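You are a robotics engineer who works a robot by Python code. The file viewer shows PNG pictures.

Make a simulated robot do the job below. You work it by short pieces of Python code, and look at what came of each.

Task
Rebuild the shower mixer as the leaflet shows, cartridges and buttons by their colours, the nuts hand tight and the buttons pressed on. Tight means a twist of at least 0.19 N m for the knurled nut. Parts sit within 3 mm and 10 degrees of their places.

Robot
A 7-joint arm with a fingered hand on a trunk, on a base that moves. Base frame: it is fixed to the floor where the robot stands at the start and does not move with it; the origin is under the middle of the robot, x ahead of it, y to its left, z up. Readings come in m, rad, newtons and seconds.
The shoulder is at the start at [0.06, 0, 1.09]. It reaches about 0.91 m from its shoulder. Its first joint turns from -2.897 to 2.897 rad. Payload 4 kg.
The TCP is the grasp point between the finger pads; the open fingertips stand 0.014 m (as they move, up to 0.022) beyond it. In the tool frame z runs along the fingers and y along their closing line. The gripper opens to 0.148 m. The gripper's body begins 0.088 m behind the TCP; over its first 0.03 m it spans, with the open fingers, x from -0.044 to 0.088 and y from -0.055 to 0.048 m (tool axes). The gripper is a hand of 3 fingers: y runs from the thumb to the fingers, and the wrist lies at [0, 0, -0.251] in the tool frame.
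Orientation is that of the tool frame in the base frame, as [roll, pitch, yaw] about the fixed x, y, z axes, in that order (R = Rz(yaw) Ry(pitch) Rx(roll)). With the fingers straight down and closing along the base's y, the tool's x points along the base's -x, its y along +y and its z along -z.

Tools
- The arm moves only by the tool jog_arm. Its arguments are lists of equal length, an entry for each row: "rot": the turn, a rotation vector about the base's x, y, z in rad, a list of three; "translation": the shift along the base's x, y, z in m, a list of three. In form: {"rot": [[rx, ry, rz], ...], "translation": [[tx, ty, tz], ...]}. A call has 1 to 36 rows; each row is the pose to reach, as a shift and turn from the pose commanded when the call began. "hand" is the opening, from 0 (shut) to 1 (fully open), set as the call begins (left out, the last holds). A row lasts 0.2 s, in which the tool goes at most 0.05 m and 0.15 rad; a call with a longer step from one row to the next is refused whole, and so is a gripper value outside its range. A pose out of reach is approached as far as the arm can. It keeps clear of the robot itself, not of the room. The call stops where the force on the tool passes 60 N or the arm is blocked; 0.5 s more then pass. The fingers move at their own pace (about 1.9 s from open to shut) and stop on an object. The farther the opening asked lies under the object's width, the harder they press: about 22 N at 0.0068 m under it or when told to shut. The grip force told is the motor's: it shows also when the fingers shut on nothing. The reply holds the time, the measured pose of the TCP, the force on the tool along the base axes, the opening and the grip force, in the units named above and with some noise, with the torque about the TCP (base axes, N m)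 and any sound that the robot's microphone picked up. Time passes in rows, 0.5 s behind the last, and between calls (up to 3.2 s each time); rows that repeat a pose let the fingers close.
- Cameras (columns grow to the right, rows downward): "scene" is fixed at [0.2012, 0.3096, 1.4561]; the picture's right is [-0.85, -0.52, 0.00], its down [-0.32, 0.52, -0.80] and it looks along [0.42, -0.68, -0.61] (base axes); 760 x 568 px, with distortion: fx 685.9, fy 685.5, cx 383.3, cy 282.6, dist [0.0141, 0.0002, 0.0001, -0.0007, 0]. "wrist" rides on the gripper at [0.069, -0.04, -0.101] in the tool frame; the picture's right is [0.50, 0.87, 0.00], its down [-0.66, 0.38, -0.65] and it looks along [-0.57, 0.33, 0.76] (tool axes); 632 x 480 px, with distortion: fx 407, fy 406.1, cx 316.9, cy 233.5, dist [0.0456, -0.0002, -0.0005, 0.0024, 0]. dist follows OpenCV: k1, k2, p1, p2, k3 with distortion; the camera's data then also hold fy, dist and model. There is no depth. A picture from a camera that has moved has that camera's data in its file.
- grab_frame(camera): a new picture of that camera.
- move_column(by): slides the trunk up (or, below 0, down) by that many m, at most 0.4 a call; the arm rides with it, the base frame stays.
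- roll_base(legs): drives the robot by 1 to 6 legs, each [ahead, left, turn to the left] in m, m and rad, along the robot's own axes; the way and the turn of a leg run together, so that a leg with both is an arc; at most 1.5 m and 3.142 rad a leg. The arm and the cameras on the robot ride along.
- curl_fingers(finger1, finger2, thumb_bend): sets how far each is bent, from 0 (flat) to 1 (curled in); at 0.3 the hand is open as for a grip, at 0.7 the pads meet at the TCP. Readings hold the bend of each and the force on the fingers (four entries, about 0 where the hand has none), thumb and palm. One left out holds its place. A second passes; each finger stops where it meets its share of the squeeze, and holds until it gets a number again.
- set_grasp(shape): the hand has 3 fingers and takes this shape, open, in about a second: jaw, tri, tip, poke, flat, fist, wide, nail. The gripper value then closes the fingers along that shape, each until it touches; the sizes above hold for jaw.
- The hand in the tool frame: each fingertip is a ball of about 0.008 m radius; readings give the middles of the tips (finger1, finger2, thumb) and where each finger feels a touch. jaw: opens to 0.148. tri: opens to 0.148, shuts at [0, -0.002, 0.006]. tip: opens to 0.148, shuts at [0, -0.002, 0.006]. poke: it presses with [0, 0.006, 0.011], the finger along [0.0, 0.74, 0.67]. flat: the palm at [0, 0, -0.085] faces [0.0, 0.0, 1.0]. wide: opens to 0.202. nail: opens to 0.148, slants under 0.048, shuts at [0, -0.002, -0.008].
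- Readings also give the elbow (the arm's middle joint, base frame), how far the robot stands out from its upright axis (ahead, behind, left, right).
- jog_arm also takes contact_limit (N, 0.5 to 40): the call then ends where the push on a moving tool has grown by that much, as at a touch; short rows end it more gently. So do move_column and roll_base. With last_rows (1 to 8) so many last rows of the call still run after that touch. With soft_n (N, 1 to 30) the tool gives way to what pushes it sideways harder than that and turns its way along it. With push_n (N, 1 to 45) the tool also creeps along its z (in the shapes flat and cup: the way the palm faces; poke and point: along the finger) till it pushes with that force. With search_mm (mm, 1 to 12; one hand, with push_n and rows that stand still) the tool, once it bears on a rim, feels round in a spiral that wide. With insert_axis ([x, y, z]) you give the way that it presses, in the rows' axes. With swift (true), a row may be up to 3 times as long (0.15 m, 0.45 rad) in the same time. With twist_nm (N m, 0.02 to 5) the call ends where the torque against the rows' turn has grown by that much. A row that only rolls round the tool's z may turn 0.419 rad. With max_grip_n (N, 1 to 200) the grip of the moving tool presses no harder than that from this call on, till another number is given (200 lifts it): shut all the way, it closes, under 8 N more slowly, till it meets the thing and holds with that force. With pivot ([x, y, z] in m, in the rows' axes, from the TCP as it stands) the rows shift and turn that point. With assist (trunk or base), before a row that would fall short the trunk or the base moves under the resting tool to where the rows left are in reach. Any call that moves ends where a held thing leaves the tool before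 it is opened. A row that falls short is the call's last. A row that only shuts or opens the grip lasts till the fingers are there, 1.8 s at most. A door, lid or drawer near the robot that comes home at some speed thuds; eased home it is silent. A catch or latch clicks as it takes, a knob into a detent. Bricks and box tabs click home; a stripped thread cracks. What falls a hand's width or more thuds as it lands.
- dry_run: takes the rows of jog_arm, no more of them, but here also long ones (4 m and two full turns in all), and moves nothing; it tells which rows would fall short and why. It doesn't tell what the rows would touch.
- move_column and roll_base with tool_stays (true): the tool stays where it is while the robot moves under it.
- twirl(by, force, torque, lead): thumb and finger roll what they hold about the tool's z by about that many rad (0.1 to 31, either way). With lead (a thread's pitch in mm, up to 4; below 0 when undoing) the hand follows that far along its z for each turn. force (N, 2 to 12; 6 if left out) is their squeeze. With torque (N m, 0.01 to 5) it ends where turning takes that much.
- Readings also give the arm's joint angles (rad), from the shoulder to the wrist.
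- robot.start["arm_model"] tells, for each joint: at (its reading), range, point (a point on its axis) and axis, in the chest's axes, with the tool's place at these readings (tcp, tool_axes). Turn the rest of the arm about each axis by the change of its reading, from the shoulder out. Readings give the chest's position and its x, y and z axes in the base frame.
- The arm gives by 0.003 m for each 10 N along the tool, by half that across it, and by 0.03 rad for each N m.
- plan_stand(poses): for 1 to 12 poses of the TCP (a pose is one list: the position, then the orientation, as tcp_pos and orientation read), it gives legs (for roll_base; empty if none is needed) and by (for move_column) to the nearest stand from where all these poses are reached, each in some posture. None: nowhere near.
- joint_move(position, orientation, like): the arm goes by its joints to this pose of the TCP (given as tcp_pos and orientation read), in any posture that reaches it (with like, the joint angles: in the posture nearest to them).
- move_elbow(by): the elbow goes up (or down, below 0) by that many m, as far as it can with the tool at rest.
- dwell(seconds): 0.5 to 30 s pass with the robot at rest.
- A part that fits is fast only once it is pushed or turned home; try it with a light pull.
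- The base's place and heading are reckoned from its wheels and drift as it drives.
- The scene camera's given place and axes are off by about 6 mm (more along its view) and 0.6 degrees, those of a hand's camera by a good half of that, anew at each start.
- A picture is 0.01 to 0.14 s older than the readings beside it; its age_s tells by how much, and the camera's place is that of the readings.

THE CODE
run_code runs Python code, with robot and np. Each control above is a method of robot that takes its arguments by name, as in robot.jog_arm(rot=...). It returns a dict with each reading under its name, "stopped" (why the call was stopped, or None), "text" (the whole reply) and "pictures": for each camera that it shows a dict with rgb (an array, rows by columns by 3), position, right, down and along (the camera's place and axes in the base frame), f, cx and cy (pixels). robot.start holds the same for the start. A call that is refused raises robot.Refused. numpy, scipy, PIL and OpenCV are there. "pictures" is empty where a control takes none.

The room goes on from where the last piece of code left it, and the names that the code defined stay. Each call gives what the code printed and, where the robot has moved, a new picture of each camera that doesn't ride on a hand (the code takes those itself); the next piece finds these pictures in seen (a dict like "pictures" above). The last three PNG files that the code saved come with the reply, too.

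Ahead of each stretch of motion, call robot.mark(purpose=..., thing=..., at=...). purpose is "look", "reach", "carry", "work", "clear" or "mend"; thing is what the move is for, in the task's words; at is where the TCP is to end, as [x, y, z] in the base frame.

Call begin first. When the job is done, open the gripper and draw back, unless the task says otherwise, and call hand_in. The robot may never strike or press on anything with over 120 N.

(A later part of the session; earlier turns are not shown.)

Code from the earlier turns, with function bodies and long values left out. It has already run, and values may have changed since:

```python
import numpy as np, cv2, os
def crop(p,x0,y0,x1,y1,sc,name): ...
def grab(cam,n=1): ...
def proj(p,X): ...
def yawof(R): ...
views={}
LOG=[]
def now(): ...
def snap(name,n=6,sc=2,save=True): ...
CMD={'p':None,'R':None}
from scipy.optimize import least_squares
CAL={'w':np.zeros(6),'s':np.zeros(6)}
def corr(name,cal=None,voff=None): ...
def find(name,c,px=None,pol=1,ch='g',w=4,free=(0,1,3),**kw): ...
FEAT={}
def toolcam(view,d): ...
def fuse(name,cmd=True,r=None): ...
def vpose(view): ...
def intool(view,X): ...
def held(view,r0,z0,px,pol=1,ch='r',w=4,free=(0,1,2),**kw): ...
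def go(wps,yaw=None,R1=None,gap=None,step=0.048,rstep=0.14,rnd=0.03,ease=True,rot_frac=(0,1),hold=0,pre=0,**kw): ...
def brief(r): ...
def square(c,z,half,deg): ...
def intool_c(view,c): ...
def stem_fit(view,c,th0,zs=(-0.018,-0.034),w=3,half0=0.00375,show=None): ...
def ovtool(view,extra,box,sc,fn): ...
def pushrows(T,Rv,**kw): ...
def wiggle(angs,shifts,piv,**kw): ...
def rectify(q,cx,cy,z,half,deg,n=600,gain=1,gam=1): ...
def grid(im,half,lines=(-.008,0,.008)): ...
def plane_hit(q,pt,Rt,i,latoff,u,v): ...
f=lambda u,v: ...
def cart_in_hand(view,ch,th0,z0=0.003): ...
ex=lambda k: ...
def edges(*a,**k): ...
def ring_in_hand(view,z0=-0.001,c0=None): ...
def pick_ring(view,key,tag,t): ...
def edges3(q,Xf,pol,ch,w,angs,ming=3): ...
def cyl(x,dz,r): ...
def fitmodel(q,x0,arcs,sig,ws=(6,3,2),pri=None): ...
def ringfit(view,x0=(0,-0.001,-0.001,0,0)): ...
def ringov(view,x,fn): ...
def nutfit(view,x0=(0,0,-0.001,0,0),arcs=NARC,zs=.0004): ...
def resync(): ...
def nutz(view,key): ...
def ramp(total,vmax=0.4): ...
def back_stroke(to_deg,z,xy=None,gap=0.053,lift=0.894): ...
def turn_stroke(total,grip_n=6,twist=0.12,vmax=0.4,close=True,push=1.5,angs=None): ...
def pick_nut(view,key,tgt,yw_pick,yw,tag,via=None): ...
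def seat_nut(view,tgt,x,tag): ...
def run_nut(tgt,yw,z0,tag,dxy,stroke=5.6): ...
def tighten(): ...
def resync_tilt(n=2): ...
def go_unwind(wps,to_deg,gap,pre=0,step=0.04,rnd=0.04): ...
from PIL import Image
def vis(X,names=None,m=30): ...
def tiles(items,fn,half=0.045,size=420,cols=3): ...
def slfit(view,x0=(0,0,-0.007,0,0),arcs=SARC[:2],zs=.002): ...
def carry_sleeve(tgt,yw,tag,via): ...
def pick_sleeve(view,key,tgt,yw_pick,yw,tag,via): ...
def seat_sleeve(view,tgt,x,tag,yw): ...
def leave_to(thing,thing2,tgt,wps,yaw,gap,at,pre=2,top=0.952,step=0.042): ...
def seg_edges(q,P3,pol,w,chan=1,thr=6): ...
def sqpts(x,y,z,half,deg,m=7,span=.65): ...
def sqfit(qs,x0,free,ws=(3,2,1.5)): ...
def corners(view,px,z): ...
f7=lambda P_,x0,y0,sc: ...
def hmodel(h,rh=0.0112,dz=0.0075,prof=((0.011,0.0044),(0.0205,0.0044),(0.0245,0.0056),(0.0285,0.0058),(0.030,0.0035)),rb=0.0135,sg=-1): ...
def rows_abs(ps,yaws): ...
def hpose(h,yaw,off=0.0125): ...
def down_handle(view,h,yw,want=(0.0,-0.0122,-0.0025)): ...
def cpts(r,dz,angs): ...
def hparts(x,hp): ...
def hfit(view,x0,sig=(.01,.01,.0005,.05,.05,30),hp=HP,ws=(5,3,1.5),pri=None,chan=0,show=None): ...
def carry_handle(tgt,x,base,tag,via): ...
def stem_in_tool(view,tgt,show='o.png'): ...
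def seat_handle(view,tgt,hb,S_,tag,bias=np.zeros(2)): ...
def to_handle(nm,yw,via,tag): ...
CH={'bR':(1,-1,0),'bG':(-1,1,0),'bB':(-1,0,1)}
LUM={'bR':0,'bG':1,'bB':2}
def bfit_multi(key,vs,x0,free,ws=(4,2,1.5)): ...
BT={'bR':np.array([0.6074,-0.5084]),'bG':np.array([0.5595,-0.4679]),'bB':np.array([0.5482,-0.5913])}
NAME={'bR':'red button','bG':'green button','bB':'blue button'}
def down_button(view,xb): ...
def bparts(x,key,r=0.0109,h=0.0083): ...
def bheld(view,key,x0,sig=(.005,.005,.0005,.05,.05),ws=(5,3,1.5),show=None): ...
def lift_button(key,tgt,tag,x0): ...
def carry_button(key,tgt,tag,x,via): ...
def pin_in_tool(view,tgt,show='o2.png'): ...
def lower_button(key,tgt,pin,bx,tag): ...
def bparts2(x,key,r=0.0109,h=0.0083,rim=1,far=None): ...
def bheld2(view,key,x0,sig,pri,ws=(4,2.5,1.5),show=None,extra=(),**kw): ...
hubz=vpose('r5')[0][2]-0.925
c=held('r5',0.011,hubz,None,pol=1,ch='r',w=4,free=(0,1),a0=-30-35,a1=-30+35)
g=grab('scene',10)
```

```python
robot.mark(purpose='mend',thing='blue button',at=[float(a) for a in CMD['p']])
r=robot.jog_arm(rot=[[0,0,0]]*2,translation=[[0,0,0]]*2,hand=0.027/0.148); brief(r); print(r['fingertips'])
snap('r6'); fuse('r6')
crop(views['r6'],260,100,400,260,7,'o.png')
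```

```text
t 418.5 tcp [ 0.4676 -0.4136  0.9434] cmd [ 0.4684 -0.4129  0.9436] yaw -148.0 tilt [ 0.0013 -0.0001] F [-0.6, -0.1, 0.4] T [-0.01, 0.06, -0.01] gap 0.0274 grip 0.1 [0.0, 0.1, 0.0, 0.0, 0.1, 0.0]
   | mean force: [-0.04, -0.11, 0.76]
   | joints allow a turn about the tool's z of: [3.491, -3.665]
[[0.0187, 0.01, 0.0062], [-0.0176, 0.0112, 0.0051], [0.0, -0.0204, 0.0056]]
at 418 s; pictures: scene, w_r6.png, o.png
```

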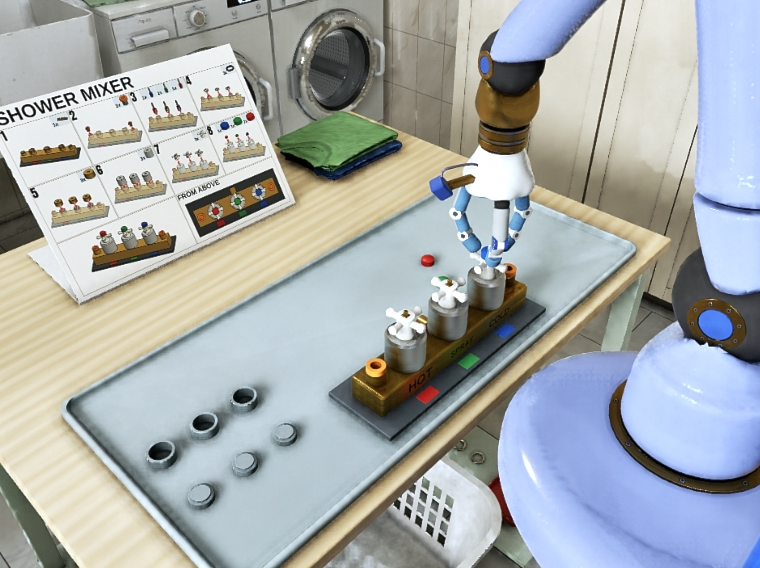

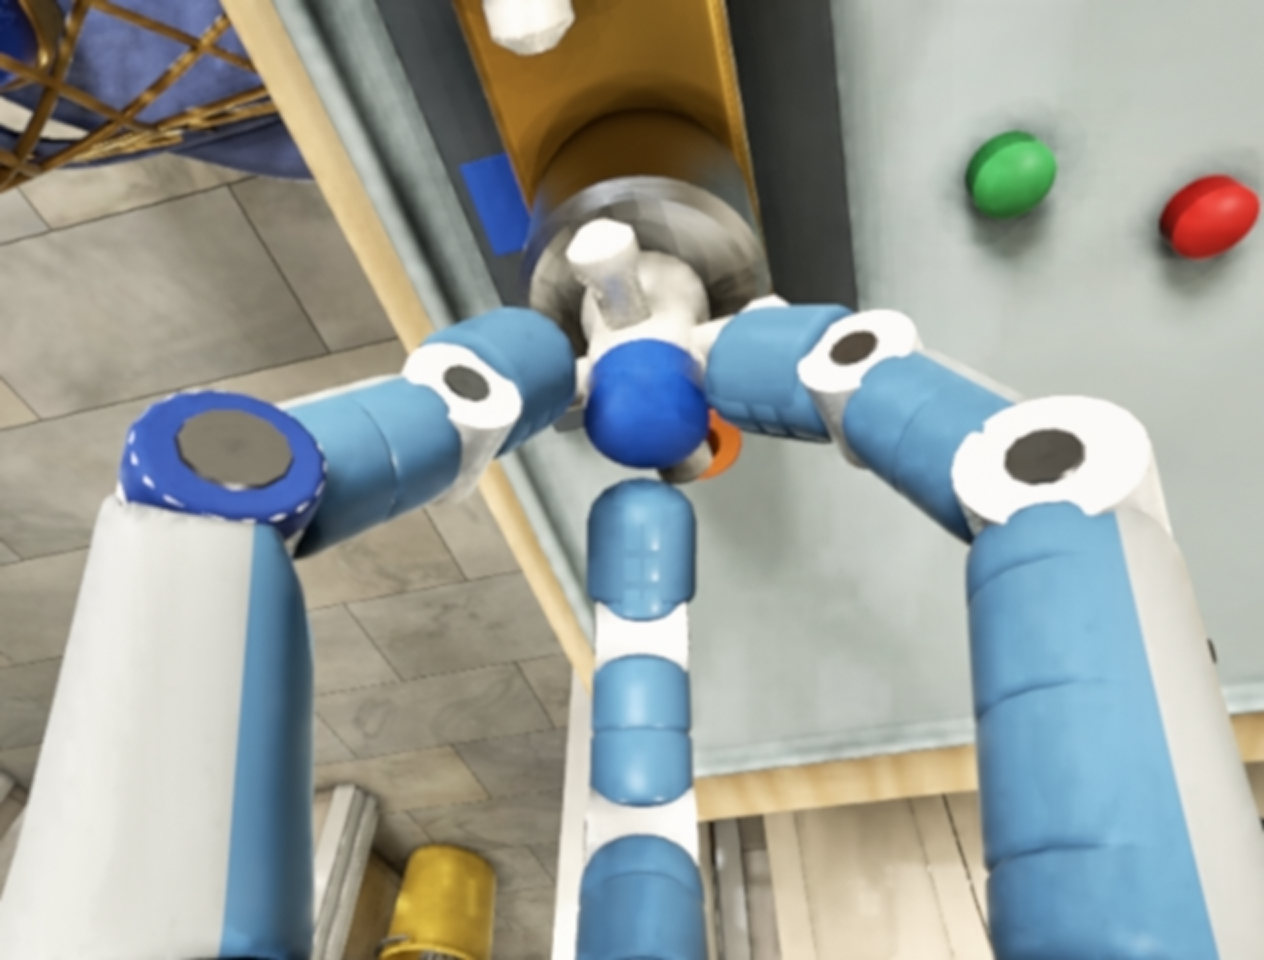

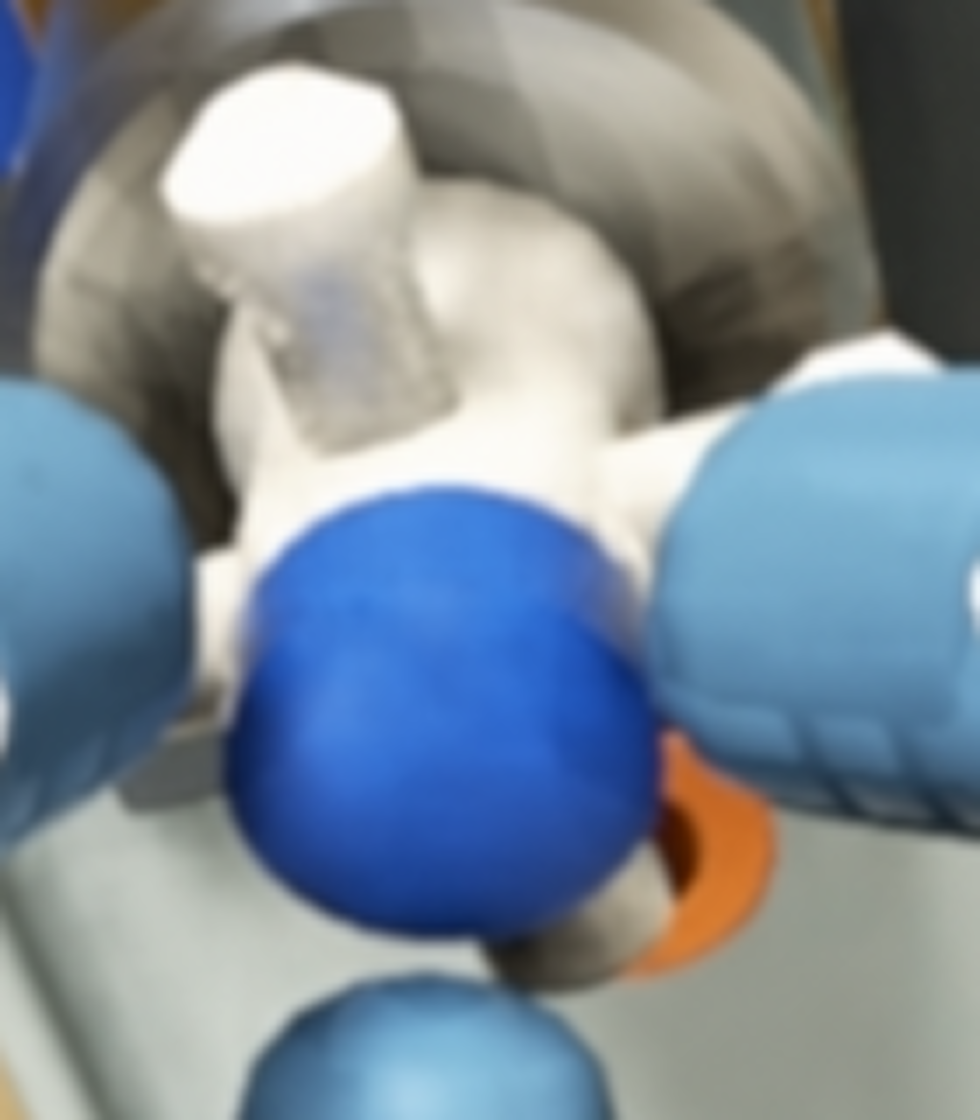

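```python
hubz=vpose('r6')[0][2]-0.925; print('hub z in tool',hubz)
def hbase(view,c0,z):
    q=toolcam(view,CAL['w']); x=np.array(c0,float)
    for w in (4,2,1.5):
        e=seg_edges(q,cpts(0.013,z,np.arange(-25,40,3.))+[x[0],x[1],0],-1,w,chan=0,thr=3)
        f=lambda x:((proj(q,(cpts(0.013,z,np.arange(-25,40,3.))+[x[0],x[1],0])[e[:,0].astype(int),0])-e[:,1:3])*e[:,3:]).sum(1)
        x=least_squares(f,x,loss='soft_l1',f_scale=.25,x_scale=1e-3).x
    return x,len(e)
hb_=hbase('r6',(0.0006,0.0008),hubz+0.0295); print('handle foot',hb_)
far=np.r_[np.arange(72,122,5.),np.arange(180,245,5.)]
for zp in (hubz,hubz-0.001,hubz-0.002):
    print(round(zp,4),bheld2('r6','bB',[0.0006,0.0008,zp,0,0],(.005,.005,.00002,.05,.05),[0,0,zp,0,0],far=far,rim=-1,show='o.png' if zp==hubz else None,extra=[np.r_[0.0006,0.0008,hubz,0.011],np.r_[hb_[0],hubz+0.0295,0.013]]))
g=grab('scene',10); crop(g,450,215,540,305,11,'s.png')
```

```text
hub z in tool 0.018479014297295704
handle foot (array([0.0003, 0.0008]), 22)
0.0185 (array([ 0.0001,  0.001 ,  0.0185, -0.0371, -0.0396]), [22, 1, 23], 0.37)
0.0175 (array([ 0.0009,  0.0006,  0.0175, -0.0176, -0.0112]), [22, 1, 23], 0.27)
0.0165 (array([ 0.0016,  0.0002,  0.0165, -0.0052,  0.0041]), [22, 1, 23], 0.27)
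at 418 s; pictures: o.png, s.png
```

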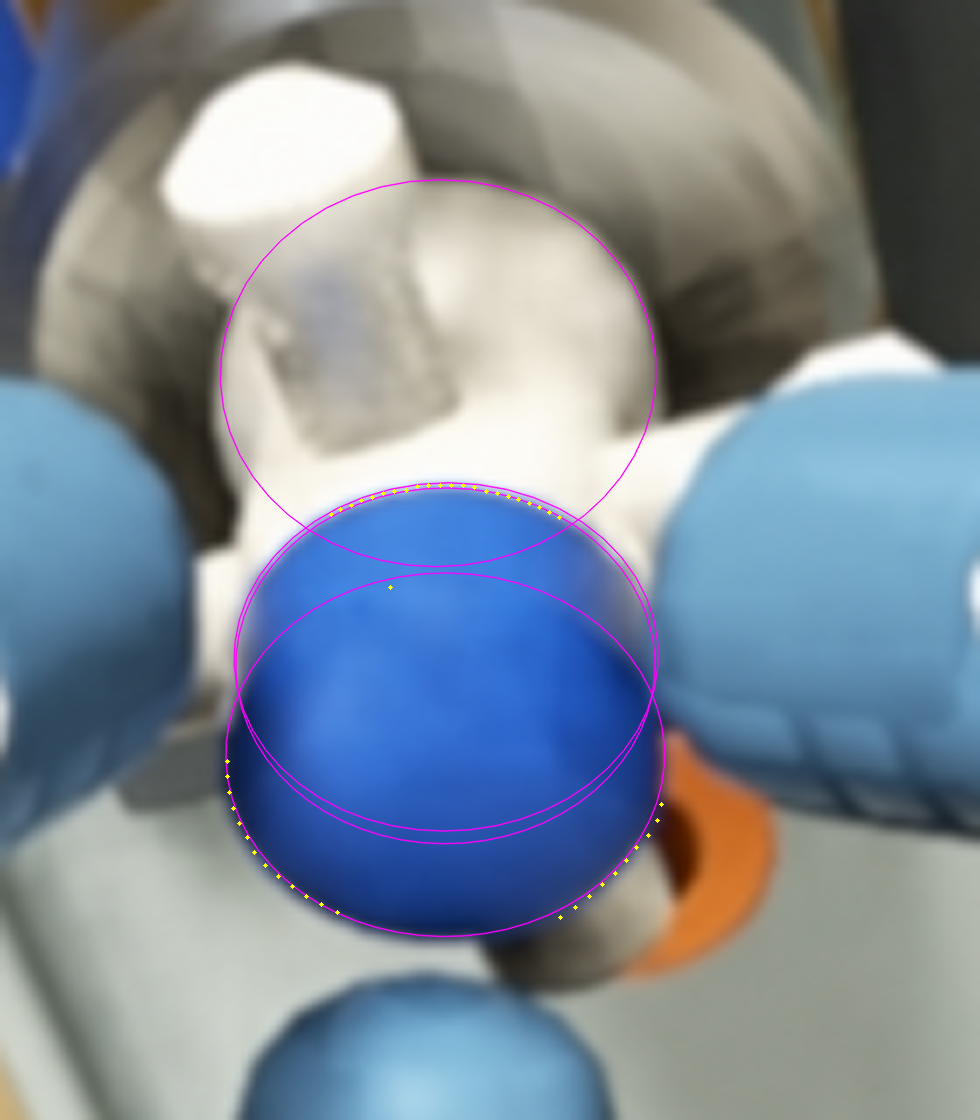

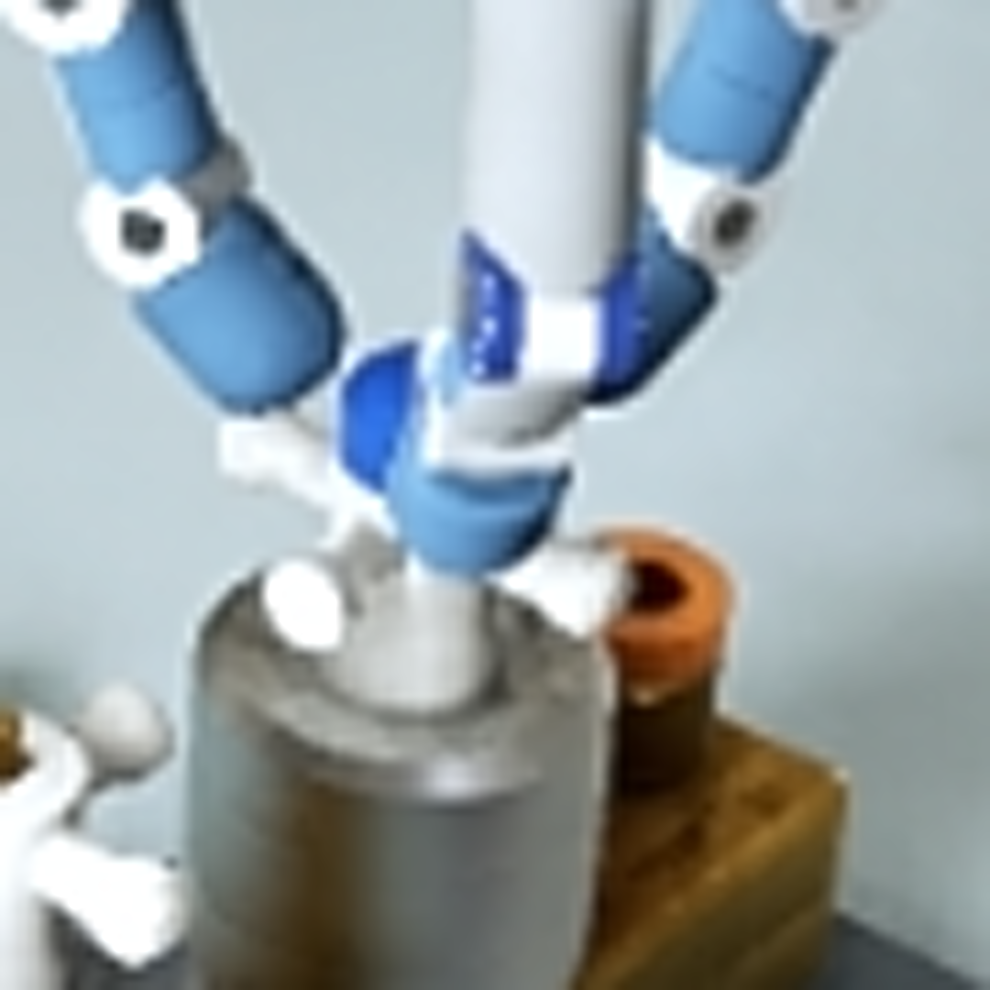

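```python
def press_button(key,e,tag,force=20):
    p=CMD['p']+CMD['R']@np.r_[e,0]
    robot.mark(purpose='work',thing=NAME[key],at=[float(p[0]),float(p[1]),0.949])
    r=go([[p[0],p[1],0.956]],step=0.008)
    r=go([[p[0],p[1],0.9525]],step=0.002,gap=0.0,pre=2,max_grip_n=20,contact_limit=3,ease=False)
    snap(tag+'a',save=False)
    r=pushrows([[0,0,0]]*8,[[0,0,0]]*8,push_n=force); print(r['text'])
    snap(tag); return r
r=press_button('bB',(0.0005,0.0008),'r7')
```

```text
t 419.3 tcp [ 0.4681 -0.4149  0.9551] cmd [ 0.4693 -0.4133  0.956 ] yaw -147.8 tilt [0.0004 0.0014] F [0.1, -0.1, -0.8] T [0.0, -0.01, -0.02] gap 0.0269 grip 0.2 [0.1, 0.1, 0.1, 0.1, 0.0, 0.1]
   | joints allow a turn about the tool's z of: [3.491, -3.491]
t 421.9 tcp [ 0.4685 -0.4141  0.9531] cmd [ 0.4693 -0.4133  0.9531] yaw -147.9 tilt [0.0016 0.0002] F [-1.0, -0.7, 1.7] T [0.0, 0.02, -0.01] gap 0.0001 grip 19.6 [0.0, 0.0, 0.0, 0.0, 0.0, 0.0]
   | joints allow a turn about the tool's z of: [3.491, -3.491]
   | heard: snap
   | stopped in row 4: the force on the tool changed by as much as was asked; the commanded pose now lies on the row's line, as far along as the tool got
t 423.8 tcp [ 0.4691 -0.4143  0.9522] cmd [ 0.4693 -0.4133  0.9469] yaw -148.0 tilt [ 0.0011 -0.0034] F [-0.7, -0.2, 17.9] T [0.02, 0.01, 0.02] gap 0.0001 grip 20.1 [0.1, 0.0, 0.0, 0.0, 0.1, 0.0]
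   | mean force: [0.01, 0.25, 17.77]
   | joints allow a turn about the tool's z of: [3.491, -3.665]
time_s: 423.8
tcp_pos: [0.4694, -0.4141, 0.9532]
orientation: [3.14, -0.003, 0.559]
force: [-0.7, -0.2, 17.9]
mean force: [0.01, 0.25, 17.77]
ft_torque: [0.02, 0.01, 0.02]
finger_gap: 0.0001
finger_force: 20.1
shape: tip
bend: [0.71, 0.71, 0.7]
finger forces: [0.1, 0.0, 0.0, 0.0, 0.1, 0.0]
fingertips: [[0.0037, 0.0033, 0.0058], [-0.0061, 0.0041, 0.0054], [-0.0001, -0.0046, 0.0058]]
joint angles: [0.047, 0.18, -0.278, 2.22, 0.075, 0.749, 0.422]
elbow: [0.2613, -0.2809, 1.417]
joints allow a turn about the tool's z of: [3.491, -3.665]
trunk travel left (down, up): [-0.525, 0.065]
robot x, y, heading: [0.1169, -0.2348, -0.214]
stands out: [0.439, 0.32, 0.325, 0.316]
chest position: [0.1134, -0.233, 1.0892]
chest axes: [[0.9775, -0.2111, 0.0007], [0.2111, 0.9775, -0.0002], [-0.0006, 0.0004, 1.0]]
at 424 s; pictures: scene, w_r7.png
```

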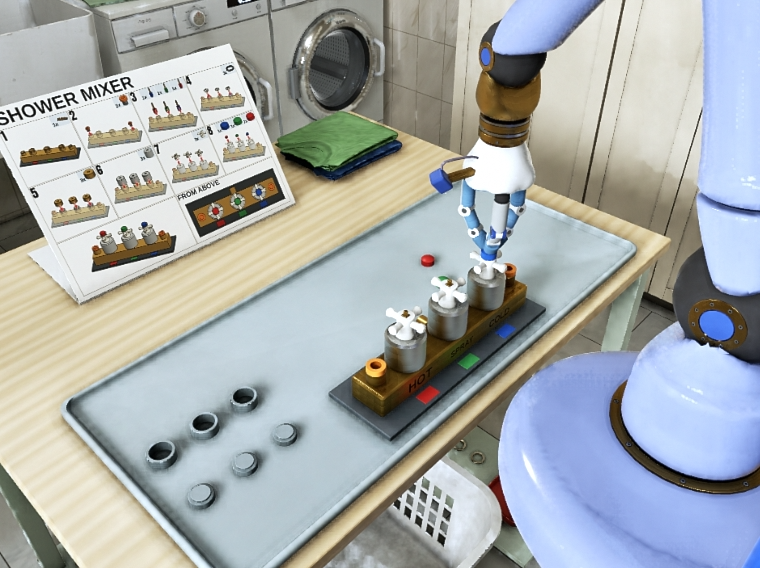

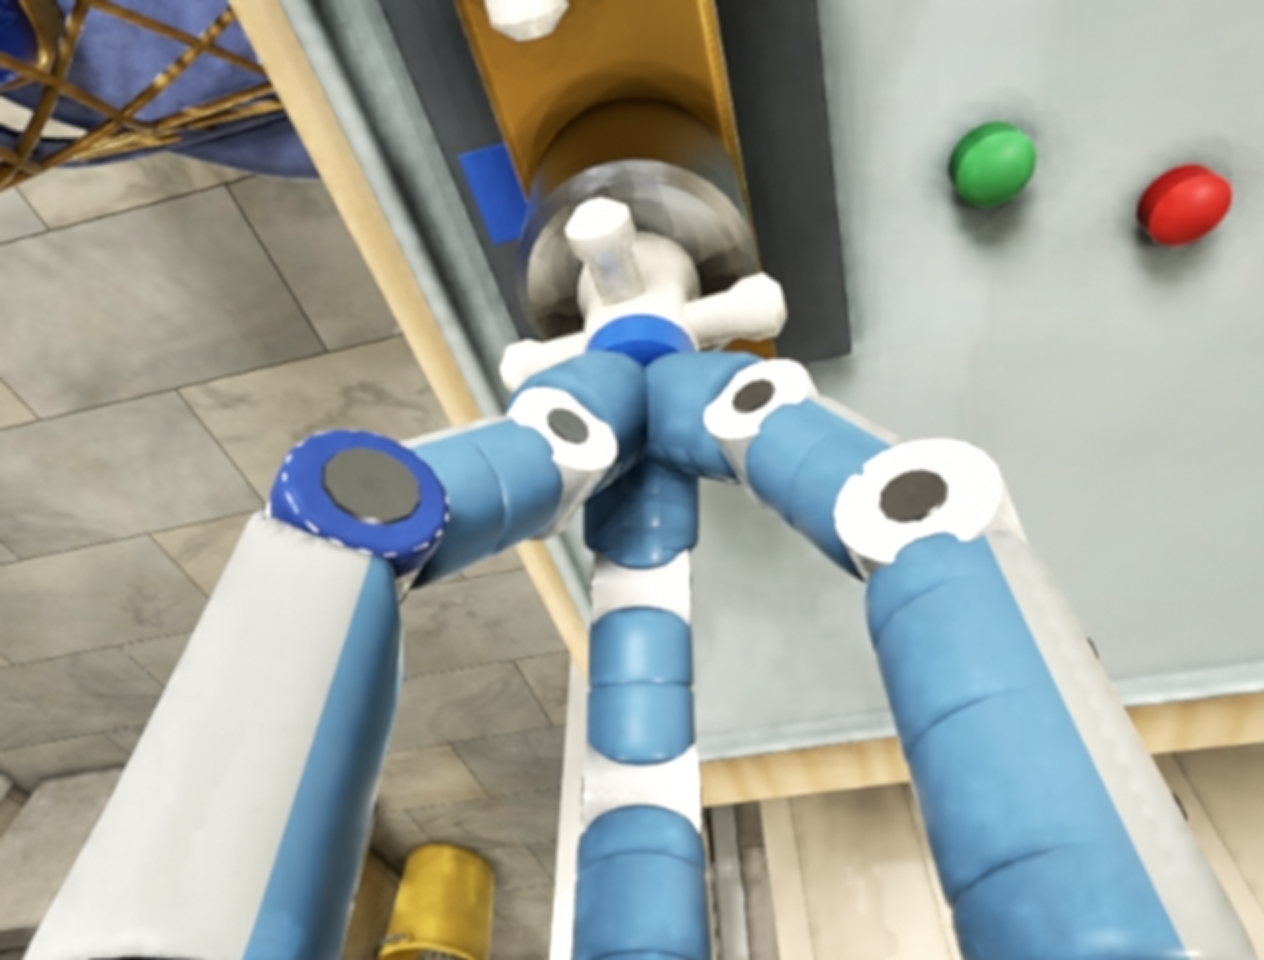

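```python
def to_button(key,prev,via,yw,tag,gap=0.036):
    p0=CMD['p'].copy(); p=BT[key]
    robot.mark(purpose='clear',thing=NAME[prev],at=[float(p0[0]),float(p0[1]),0.968])
    r=go([[p0[0],p0[1],0.968]],step=0.012)
    snap(tag+'z',save=False); fuse(tag+'z')
    robot.mark(purpose='reach',thing=NAME[key],at=[float(p[0]),float(p[1]),0.821])
    r=go(via+[[p[0],p[1],0.85]],yaw=yw,gap=gap,step=0.036,rnd=0.04,rot_frac=(0,0.6))
    snap(tag); fuse(tag)
    xb=bfit_multi(key,[tag],[p[0],p[1],0.8055,0.0109,0.0082],(0,1,3,4),ws=(7,3,1.5)); print(xb,intool(tag,xb[0])); return xb
p=BT['bG']
xb=to_button('bG','bB',[[p[0],p[1],0.968]],-160,'s1')
```

```text
t 424.5 tcp [ 0.4679 -0.4141  0.9672] cmd [ 0.4693 -0.4133  0.968 ] yaw -147.9 tilt [0.0012 0.0001] F [0.1, 0.5, 0.0] T [0.0, 0.0, -0.02] gap 0.0001 grip 20.1 [0.0, 0.1, 0.1, 0.1, 0.0, 0.0]
   | joints allow a turn about the tool's z of: [2.618, -3.491]
t 426.6 tcp [ 0.5593 -0.4682  0.8485] cmd [ 0.5595 -0.4679  0.85  ] yaw -160.4 tilt [-0.001  -0.0002] F [0.5, 1.0, -0.9] T [-0.03, 0.02, -0.01] gap 0.0357 grip 0.0 [0.1, 0.0, 0.1, 0.0, 0.1, 0.0]
   | joints allow a turn about the tool's z of: [3.142, -4.538]
(array([ 0.5592, -0.4674,  0.8055,  0.0109,  0.0084]), [[21, 19, 12]], 0.3) [-0.     -0.0007  0.0435]
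at 427 s; pictures: scene, w_s1.png
```

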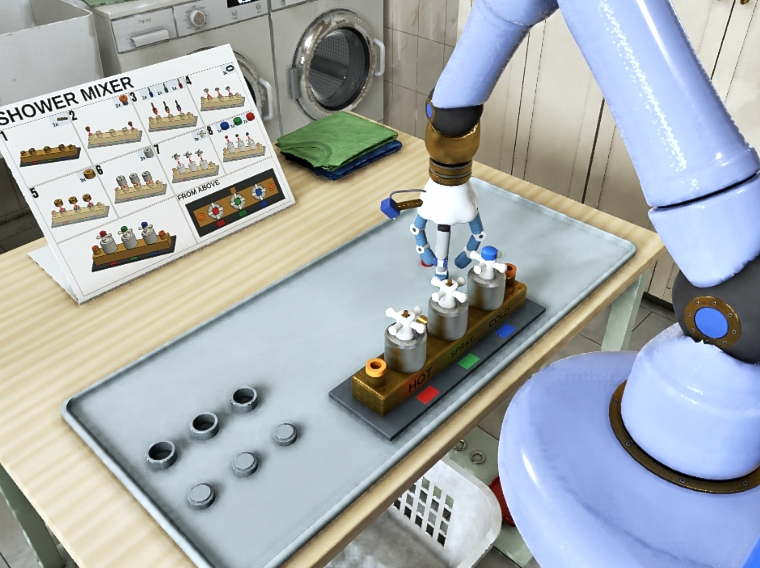

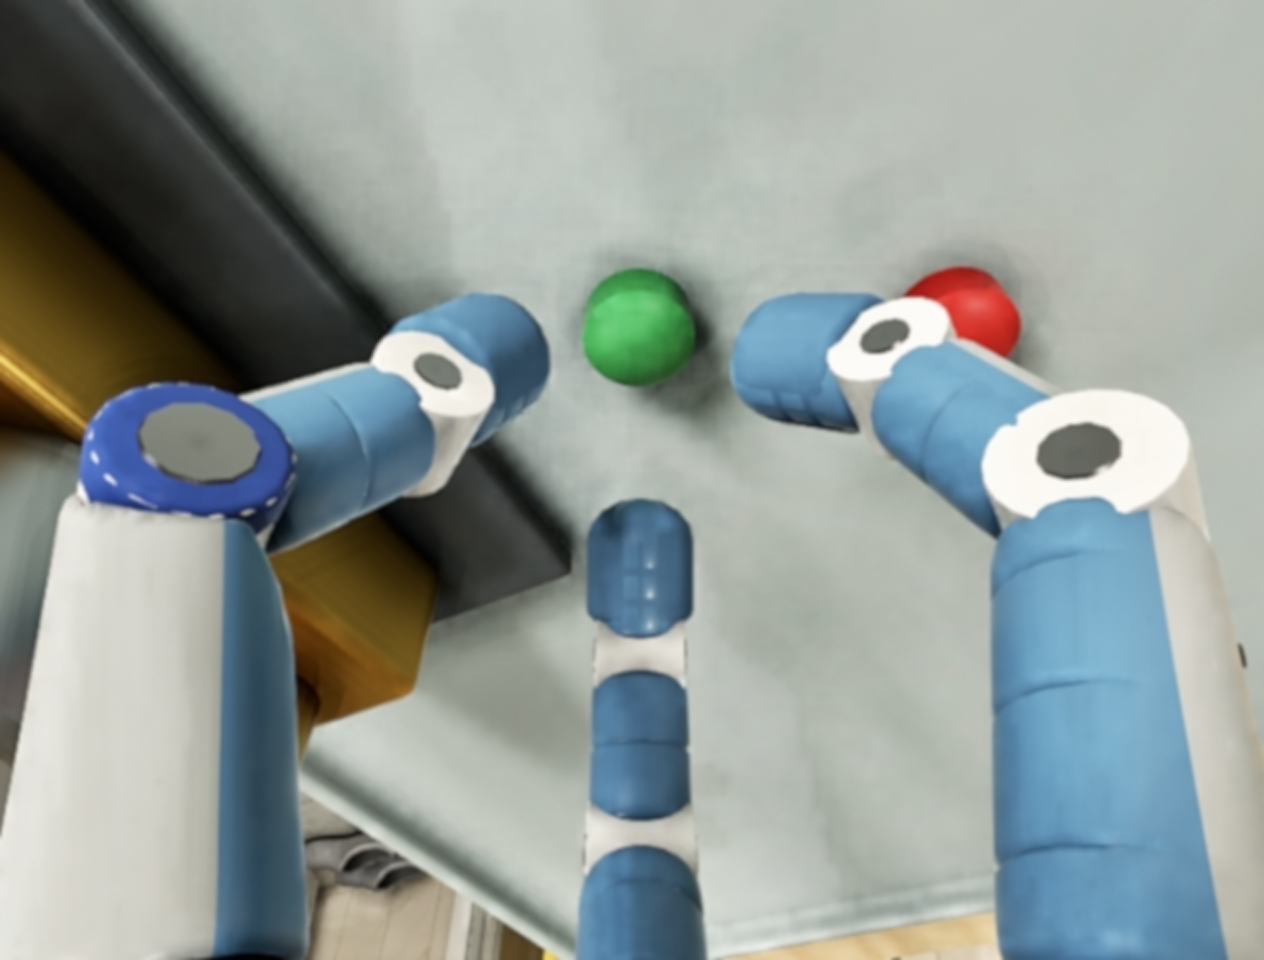

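```python
def down_button(view,xb):
    e=intool(view,xb)-np.array([0.0003,-0.0002,0]); p=CMD['p']+CMD['R']@np.array([e[0],e[1],0])
    assert np.abs(e[:2]).max()<0.004
    r=go([[p[0],p[1],0.825]],step=0.012)
    r=go([[p[0],p[1],0.817]],step=0.0025,ease=False,contact_limit=2.5)
    r=pushrows([[0,0,0]]*2,[[0,0,0]]*2,hand=0.0,max_grip_n=5,push_n=3); print(r['fingertips']); return r
def lift_button(key,tgt,tag,x0):
    t=FEAT[tgt]; p=CMD['p'].copy()
    robot.mark(purpose='carry',thing=NAME[key],at=[float(t[0]),float(t[1]),0.94])
    r=go([[p[0],p[1],0.842]],step=0.008)
    snap(tag,n=3,save=False); fuse(tag); x=bheld(tag,key,x0,show='o0.png'); print(x)
    ok=(not r['stopped']) and r['finger_gap']>0.012 and min(np.array(r['finger forces'])[[0,1,4]])>1.5 and np.abs(x[0][3:]).max()<0.08 and x[2]<0.6
    return x,ok
r=down_button('s1',xb[0])
x,ok=lift_button('bG','spray','s3',[0.0002,0.0003,0.0145,0,0]); print(ok)
if ok:
    x=carry_button('bG','spray','s4',x[0],[[0.555,-0.455,0.955],[0.522,-0.39,0.988]])
    Pn=pin_in_tool('s4','spray'); print(bheld('s4','bG',[0.0003,0,0.0148,0,0],sig=(.005,.005,.00002,.005,.005)))
```

```text
t 427.6 tcp [ 0.5593 -0.4682  0.8234] cmd [ 0.559  -0.4675  0.825 ] yaw -160.4 tilt [-0.0016  0.0015] F [-0.5, 0.5, 0.3] T [0.01, 0.01, 0.04] gap 0.0357 grip 0.0 [0.1, 0.0, 0.1, 0.0, 0.1, 0.0]
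   | joints allow a turn about the tool's z of: [3.142, -4.538]
t 428.9 tcp [ 0.558  -0.468   0.8203] cmd [ 0.559  -0.4675  0.8203] yaw -160.4 tilt [-0.0011  0.0003] F [-0.3, 0.7, 0.2] T [0.07, 0.02, -0.03] gap 0.0361 grip 0.0 [0.1, 0.1, 0.0, 0.0, 0.9, 0.1]
   | touch: [-, -, [0.0002, -0.0279, 0.0148]]
   | joints allow a turn about the tool's z of: [3.142, -4.538]
   | stopped in row 4: the force on the tool changed by as much as was asked; the commanded pose now lies on the row's line, as far along as the tool got
t 430.2 tcp [ 0.558  -0.468   0.8201] cmd [ 0.559  -0.4675  0.82  ] yaw -160.4 tilt [-0.0015  0.0002] F [-0.1, -0.5, 0.3] T [-0.01, -0.02, 0.02] gap 0.0191 grip 5.1 [4.1, 4.0, 0.0, 0.0, 4.2, 0.1]
   | mean force: [-0.05, 0.13, 0.91]
   | touch: [[0.0095, 0.006, 0.0065], [-0.0099, 0.007, 0.0061], [-0.0005, -0.0108, 0.0066]]
   | joints allow a turn about the tool's z of: [3.142, -4.538]
[[0.0153, 0.0085, 0.0039], [-0.0156, 0.0094, 0.0057], [-0.0006, -0.0166, 0.0058]]
t 431.5 tcp [ 0.5581 -0.4681  0.8413] cmd [ 0.559  -0.4675  0.842 ] yaw -160.4 tilt [-0.0002  0.0016] F [-0.2, 0.4, 0.0] T [0.0, 0.0, 0.01] gap 0.0189 grip 5.3 [4.1, 3.9, 0.0, 0.0, 4.0, 0.1]
   | touch: [[0.0096, 0.0061, 0.0066], [-0.0107, 0.0074, 0.0057], [-0.001, -0.0106, 0.0063]]
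   | joints allow a turn about the tool's z of: [3.142, -4.538]
(array([0.0002, 0.0008, 0.0147, 0.0159, 0.0352]), [21, 16, 21], 0.36)
True
t 433.9 tcp [ 0.4854 -0.3308  0.9694] cmd [ 0.4869 -0.3313  0.971 ] yaw -147.9 tilt [-0.0012 -0.001 ] F [-0.4, -0.3, 0.6] T [0.0, -0.02, 0.01] gap 0.0188 grip 5.1 [4.1, 3.8, 0.0, 0.1, 3.8, 0.0]
   | touch: [[0.01, 0.0061, 0.0065], [-0.0102, 0.0075, 0.0064], [0.0005, -0.0096, 0.0058]]
   | joints allow a turn about the tool's z of: [2.269, -3.665]
(array([ 0.0003,  0.001 ,  0.0146, -0.0167,  0.021 ]), [22, 5, 21], 0.42)
pose [0.0009 0.0016 0.045 ] square [0.0025 0.0005 0.045 ] (array([ 0.4883, -0.33  ,  0.925 ,  0.0042, 73.7056]), [22], 0.12)
handle (array([ 0.0025,  0.0005,  0.045 , -0.    , -0.0107, 48.5754]), array([0.0022, 0.0005, 0.0745]), [22, 22, 19], 0.28)
tip [0.0022 0.0006 0.0385] 51 0.3309341053458317
(array([ 0.0002,  0.001 ,  0.0148, -0.0001, -0.    ]), [22, 3, 21], 0.37)
at 434 s; pictures: scene, w_s4.png, o.png, o2.png
```

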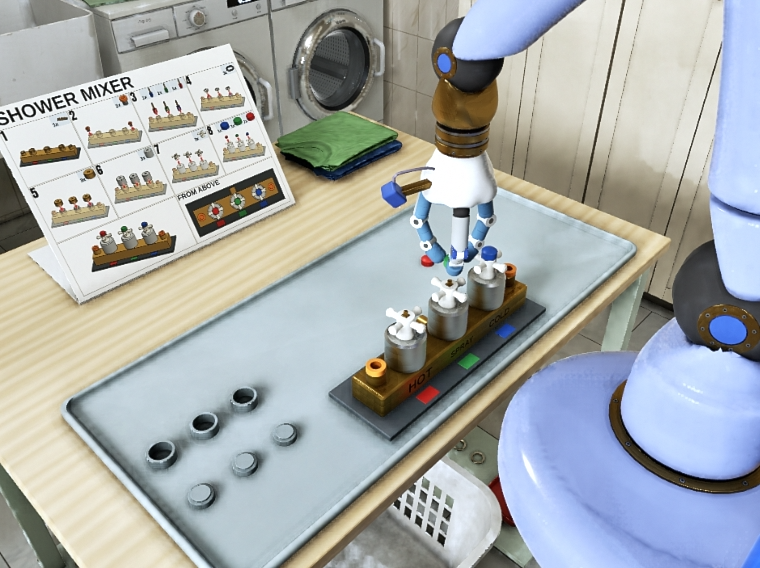

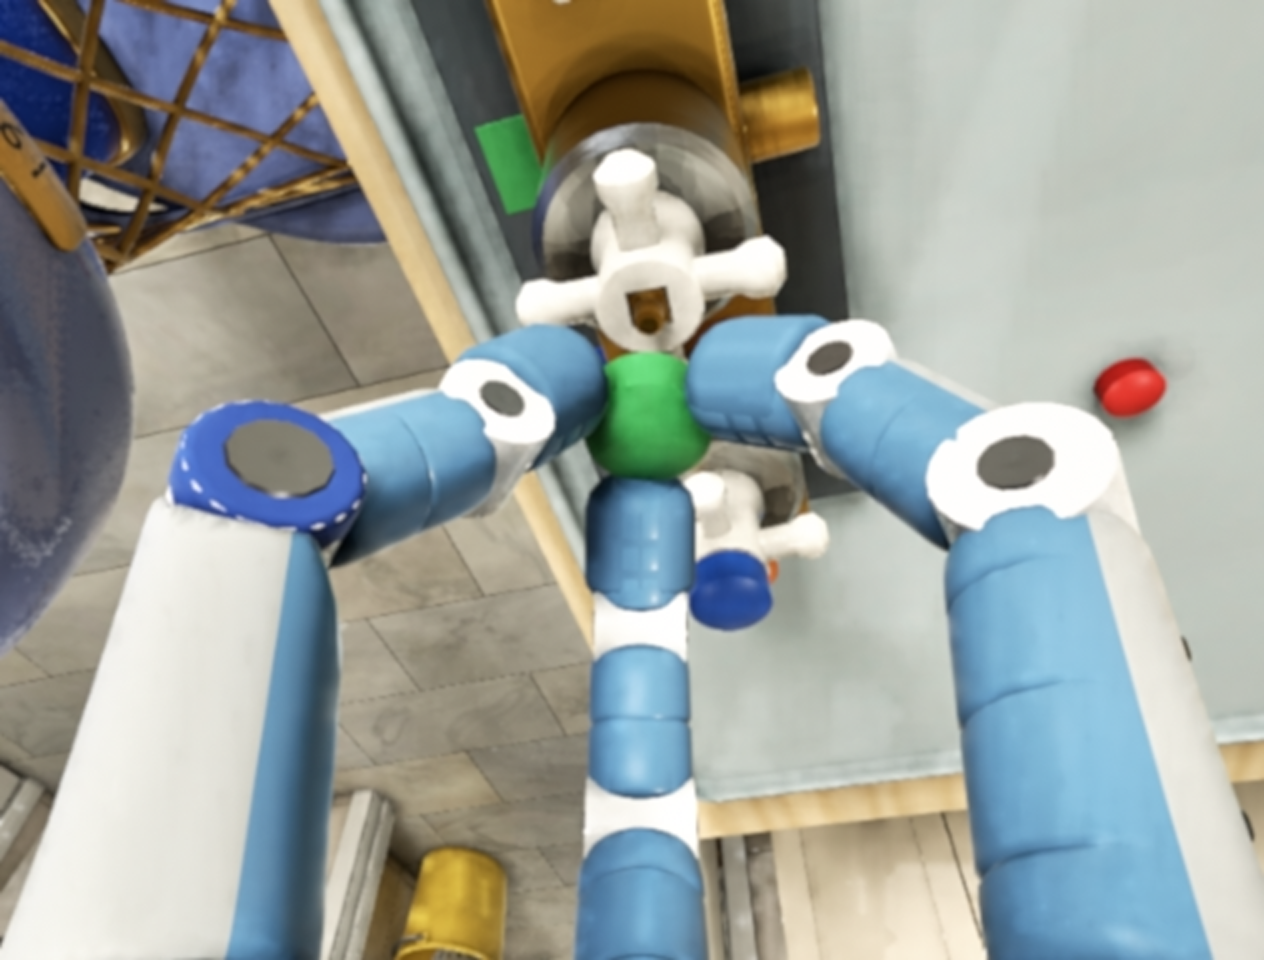

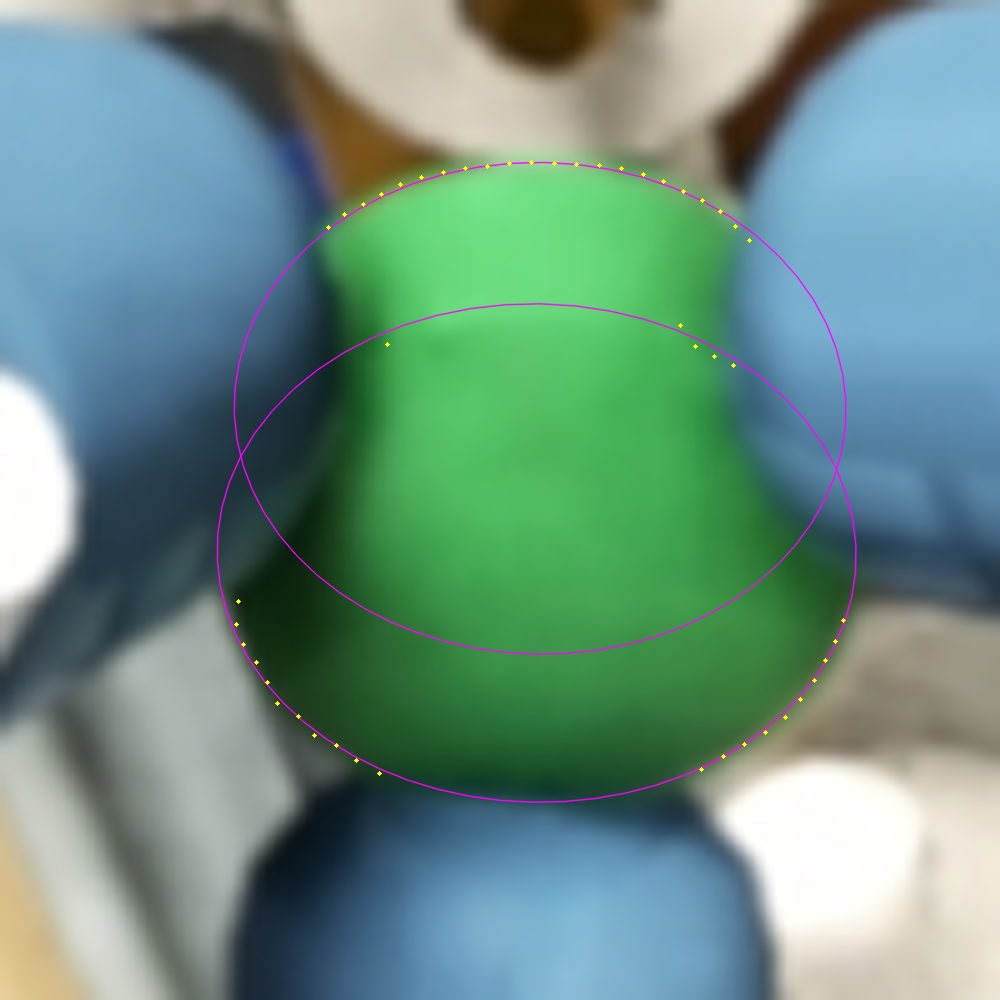

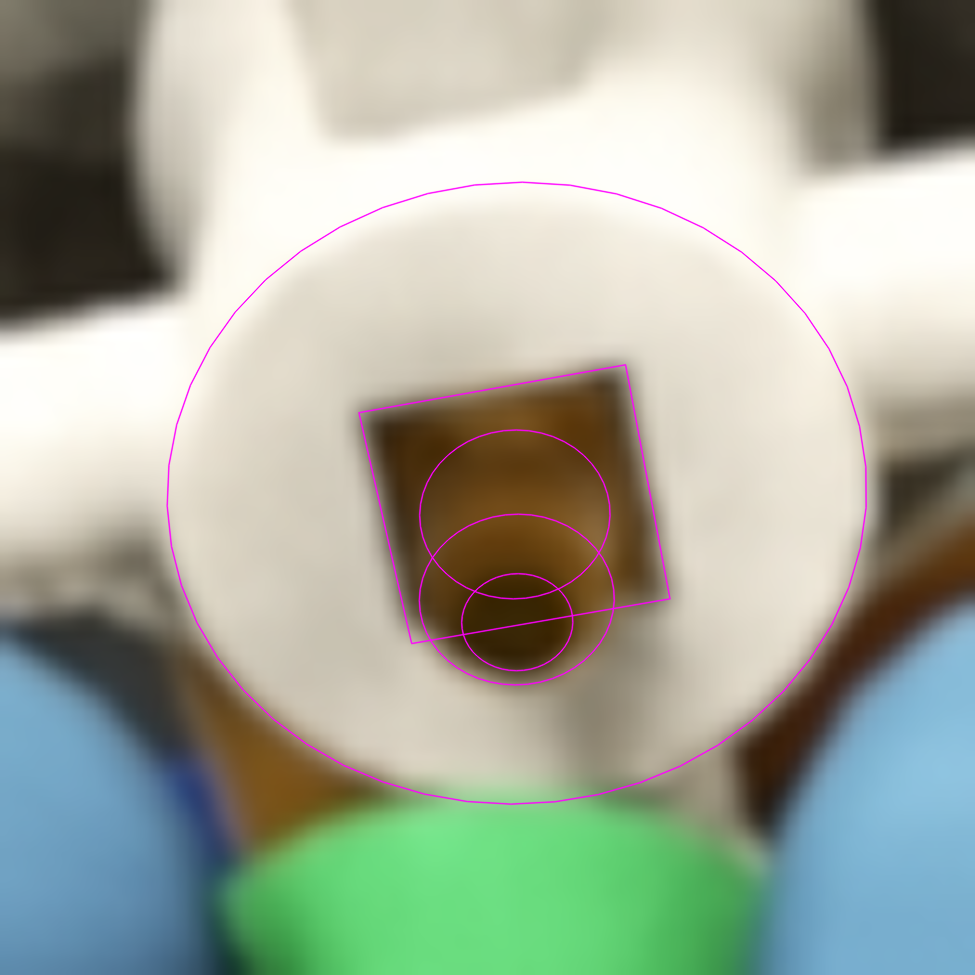

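```python
def lower_button(key,tgt,pin,bx,tag):
    e=np.array(pin[:2])-np.array(bx[:2]); print('shift',e); assert np.abs(e).max()<0.003
    p=CMD['p']+CMD['R']@np.r_[e,0]
    r=go([[p[0],p[1],0.9505]],step=0.009)
    snap(tag+'a',n=3,save=False); fuse(tag+'a'); x=bheld(tag+'a',key,[bx[0],bx[1],0.0148,0,0]); print(x)
    hz=vpose(tag+'a')[0][2]-0.925; print('foot',hbase(tag+'a',bx[:2],hz+0.0295))
    r=go([[p[0],p[1],0.936]],step=0.0025,ease=False,contact_limit=3.5)
    snap(tag); fuse(tag,False); x=bheld(tag,key,[bx[0],bx[1],0.0148,0,0],show='o.png'); print(x); return r
r=lower_button('bG','spray',(0.0025,0.0005),(0.0002,0.0010),'s5')
```

```text
shift [ 0.0023 -0.0005]
t 434.7 tcp [ 0.4878 -0.33    0.95  ] cmd [ 0.4885 -0.3296  0.9505] yaw -147.9 tilt [-0.0014 -0.0018] F [-0.1, 0.0, 0.3] T [0.04, 0.0, -0.02] gap 0.0185 grip 4.9 [4.7, 4.5, 0.0, 0.0, 3.4, 0.0]
   | touch: [[0.0103, 0.007, 0.0062], [-0.0094, 0.007, 0.0063], [0.0007, -0.0093, 0.0062]]
   | joints allow a turn about the tool's z of: [2.443, -3.84]
(array([0.0015, 0.0008, 0.013 , 0.0049, 0.0423]), [21, 6, 19], 0.36)
foot (array([-0.0013,  0.0003]), 21)
t 436.2 tcp [ 0.4873 -0.3294  0.943 ] cmd [ 0.4885 -0.3296  0.9431] yaw -148.0 tilt [-0.0009 -0.0018] F [-0.4, -0.2, 0.3] T [0.01, 0.01, 0.02] gap 0.0189 grip 5.1 [4.5, 4.8, 0.0, 0.0, 3.6, 0.0]
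   | touch: [[0.0105, 0.0068, 0.0059], [-0.0089, 0.0089, 0.006], [0.0009, -0.0088, 0.0058]]
   | joints allow a turn about the tool's z of: [2.443, -3.84]
   | stopped in row 5: the force on the tool changed by as much as was asked; the commanded pose now lies on the row's line, as far along as the tool got
(array([0.0011, 0.0008, 0.0131, 0.0305, 0.0183]), [22, 7, 17], 0.31)
at 436 s; pictures: scene, w_s5.png, o.png
```

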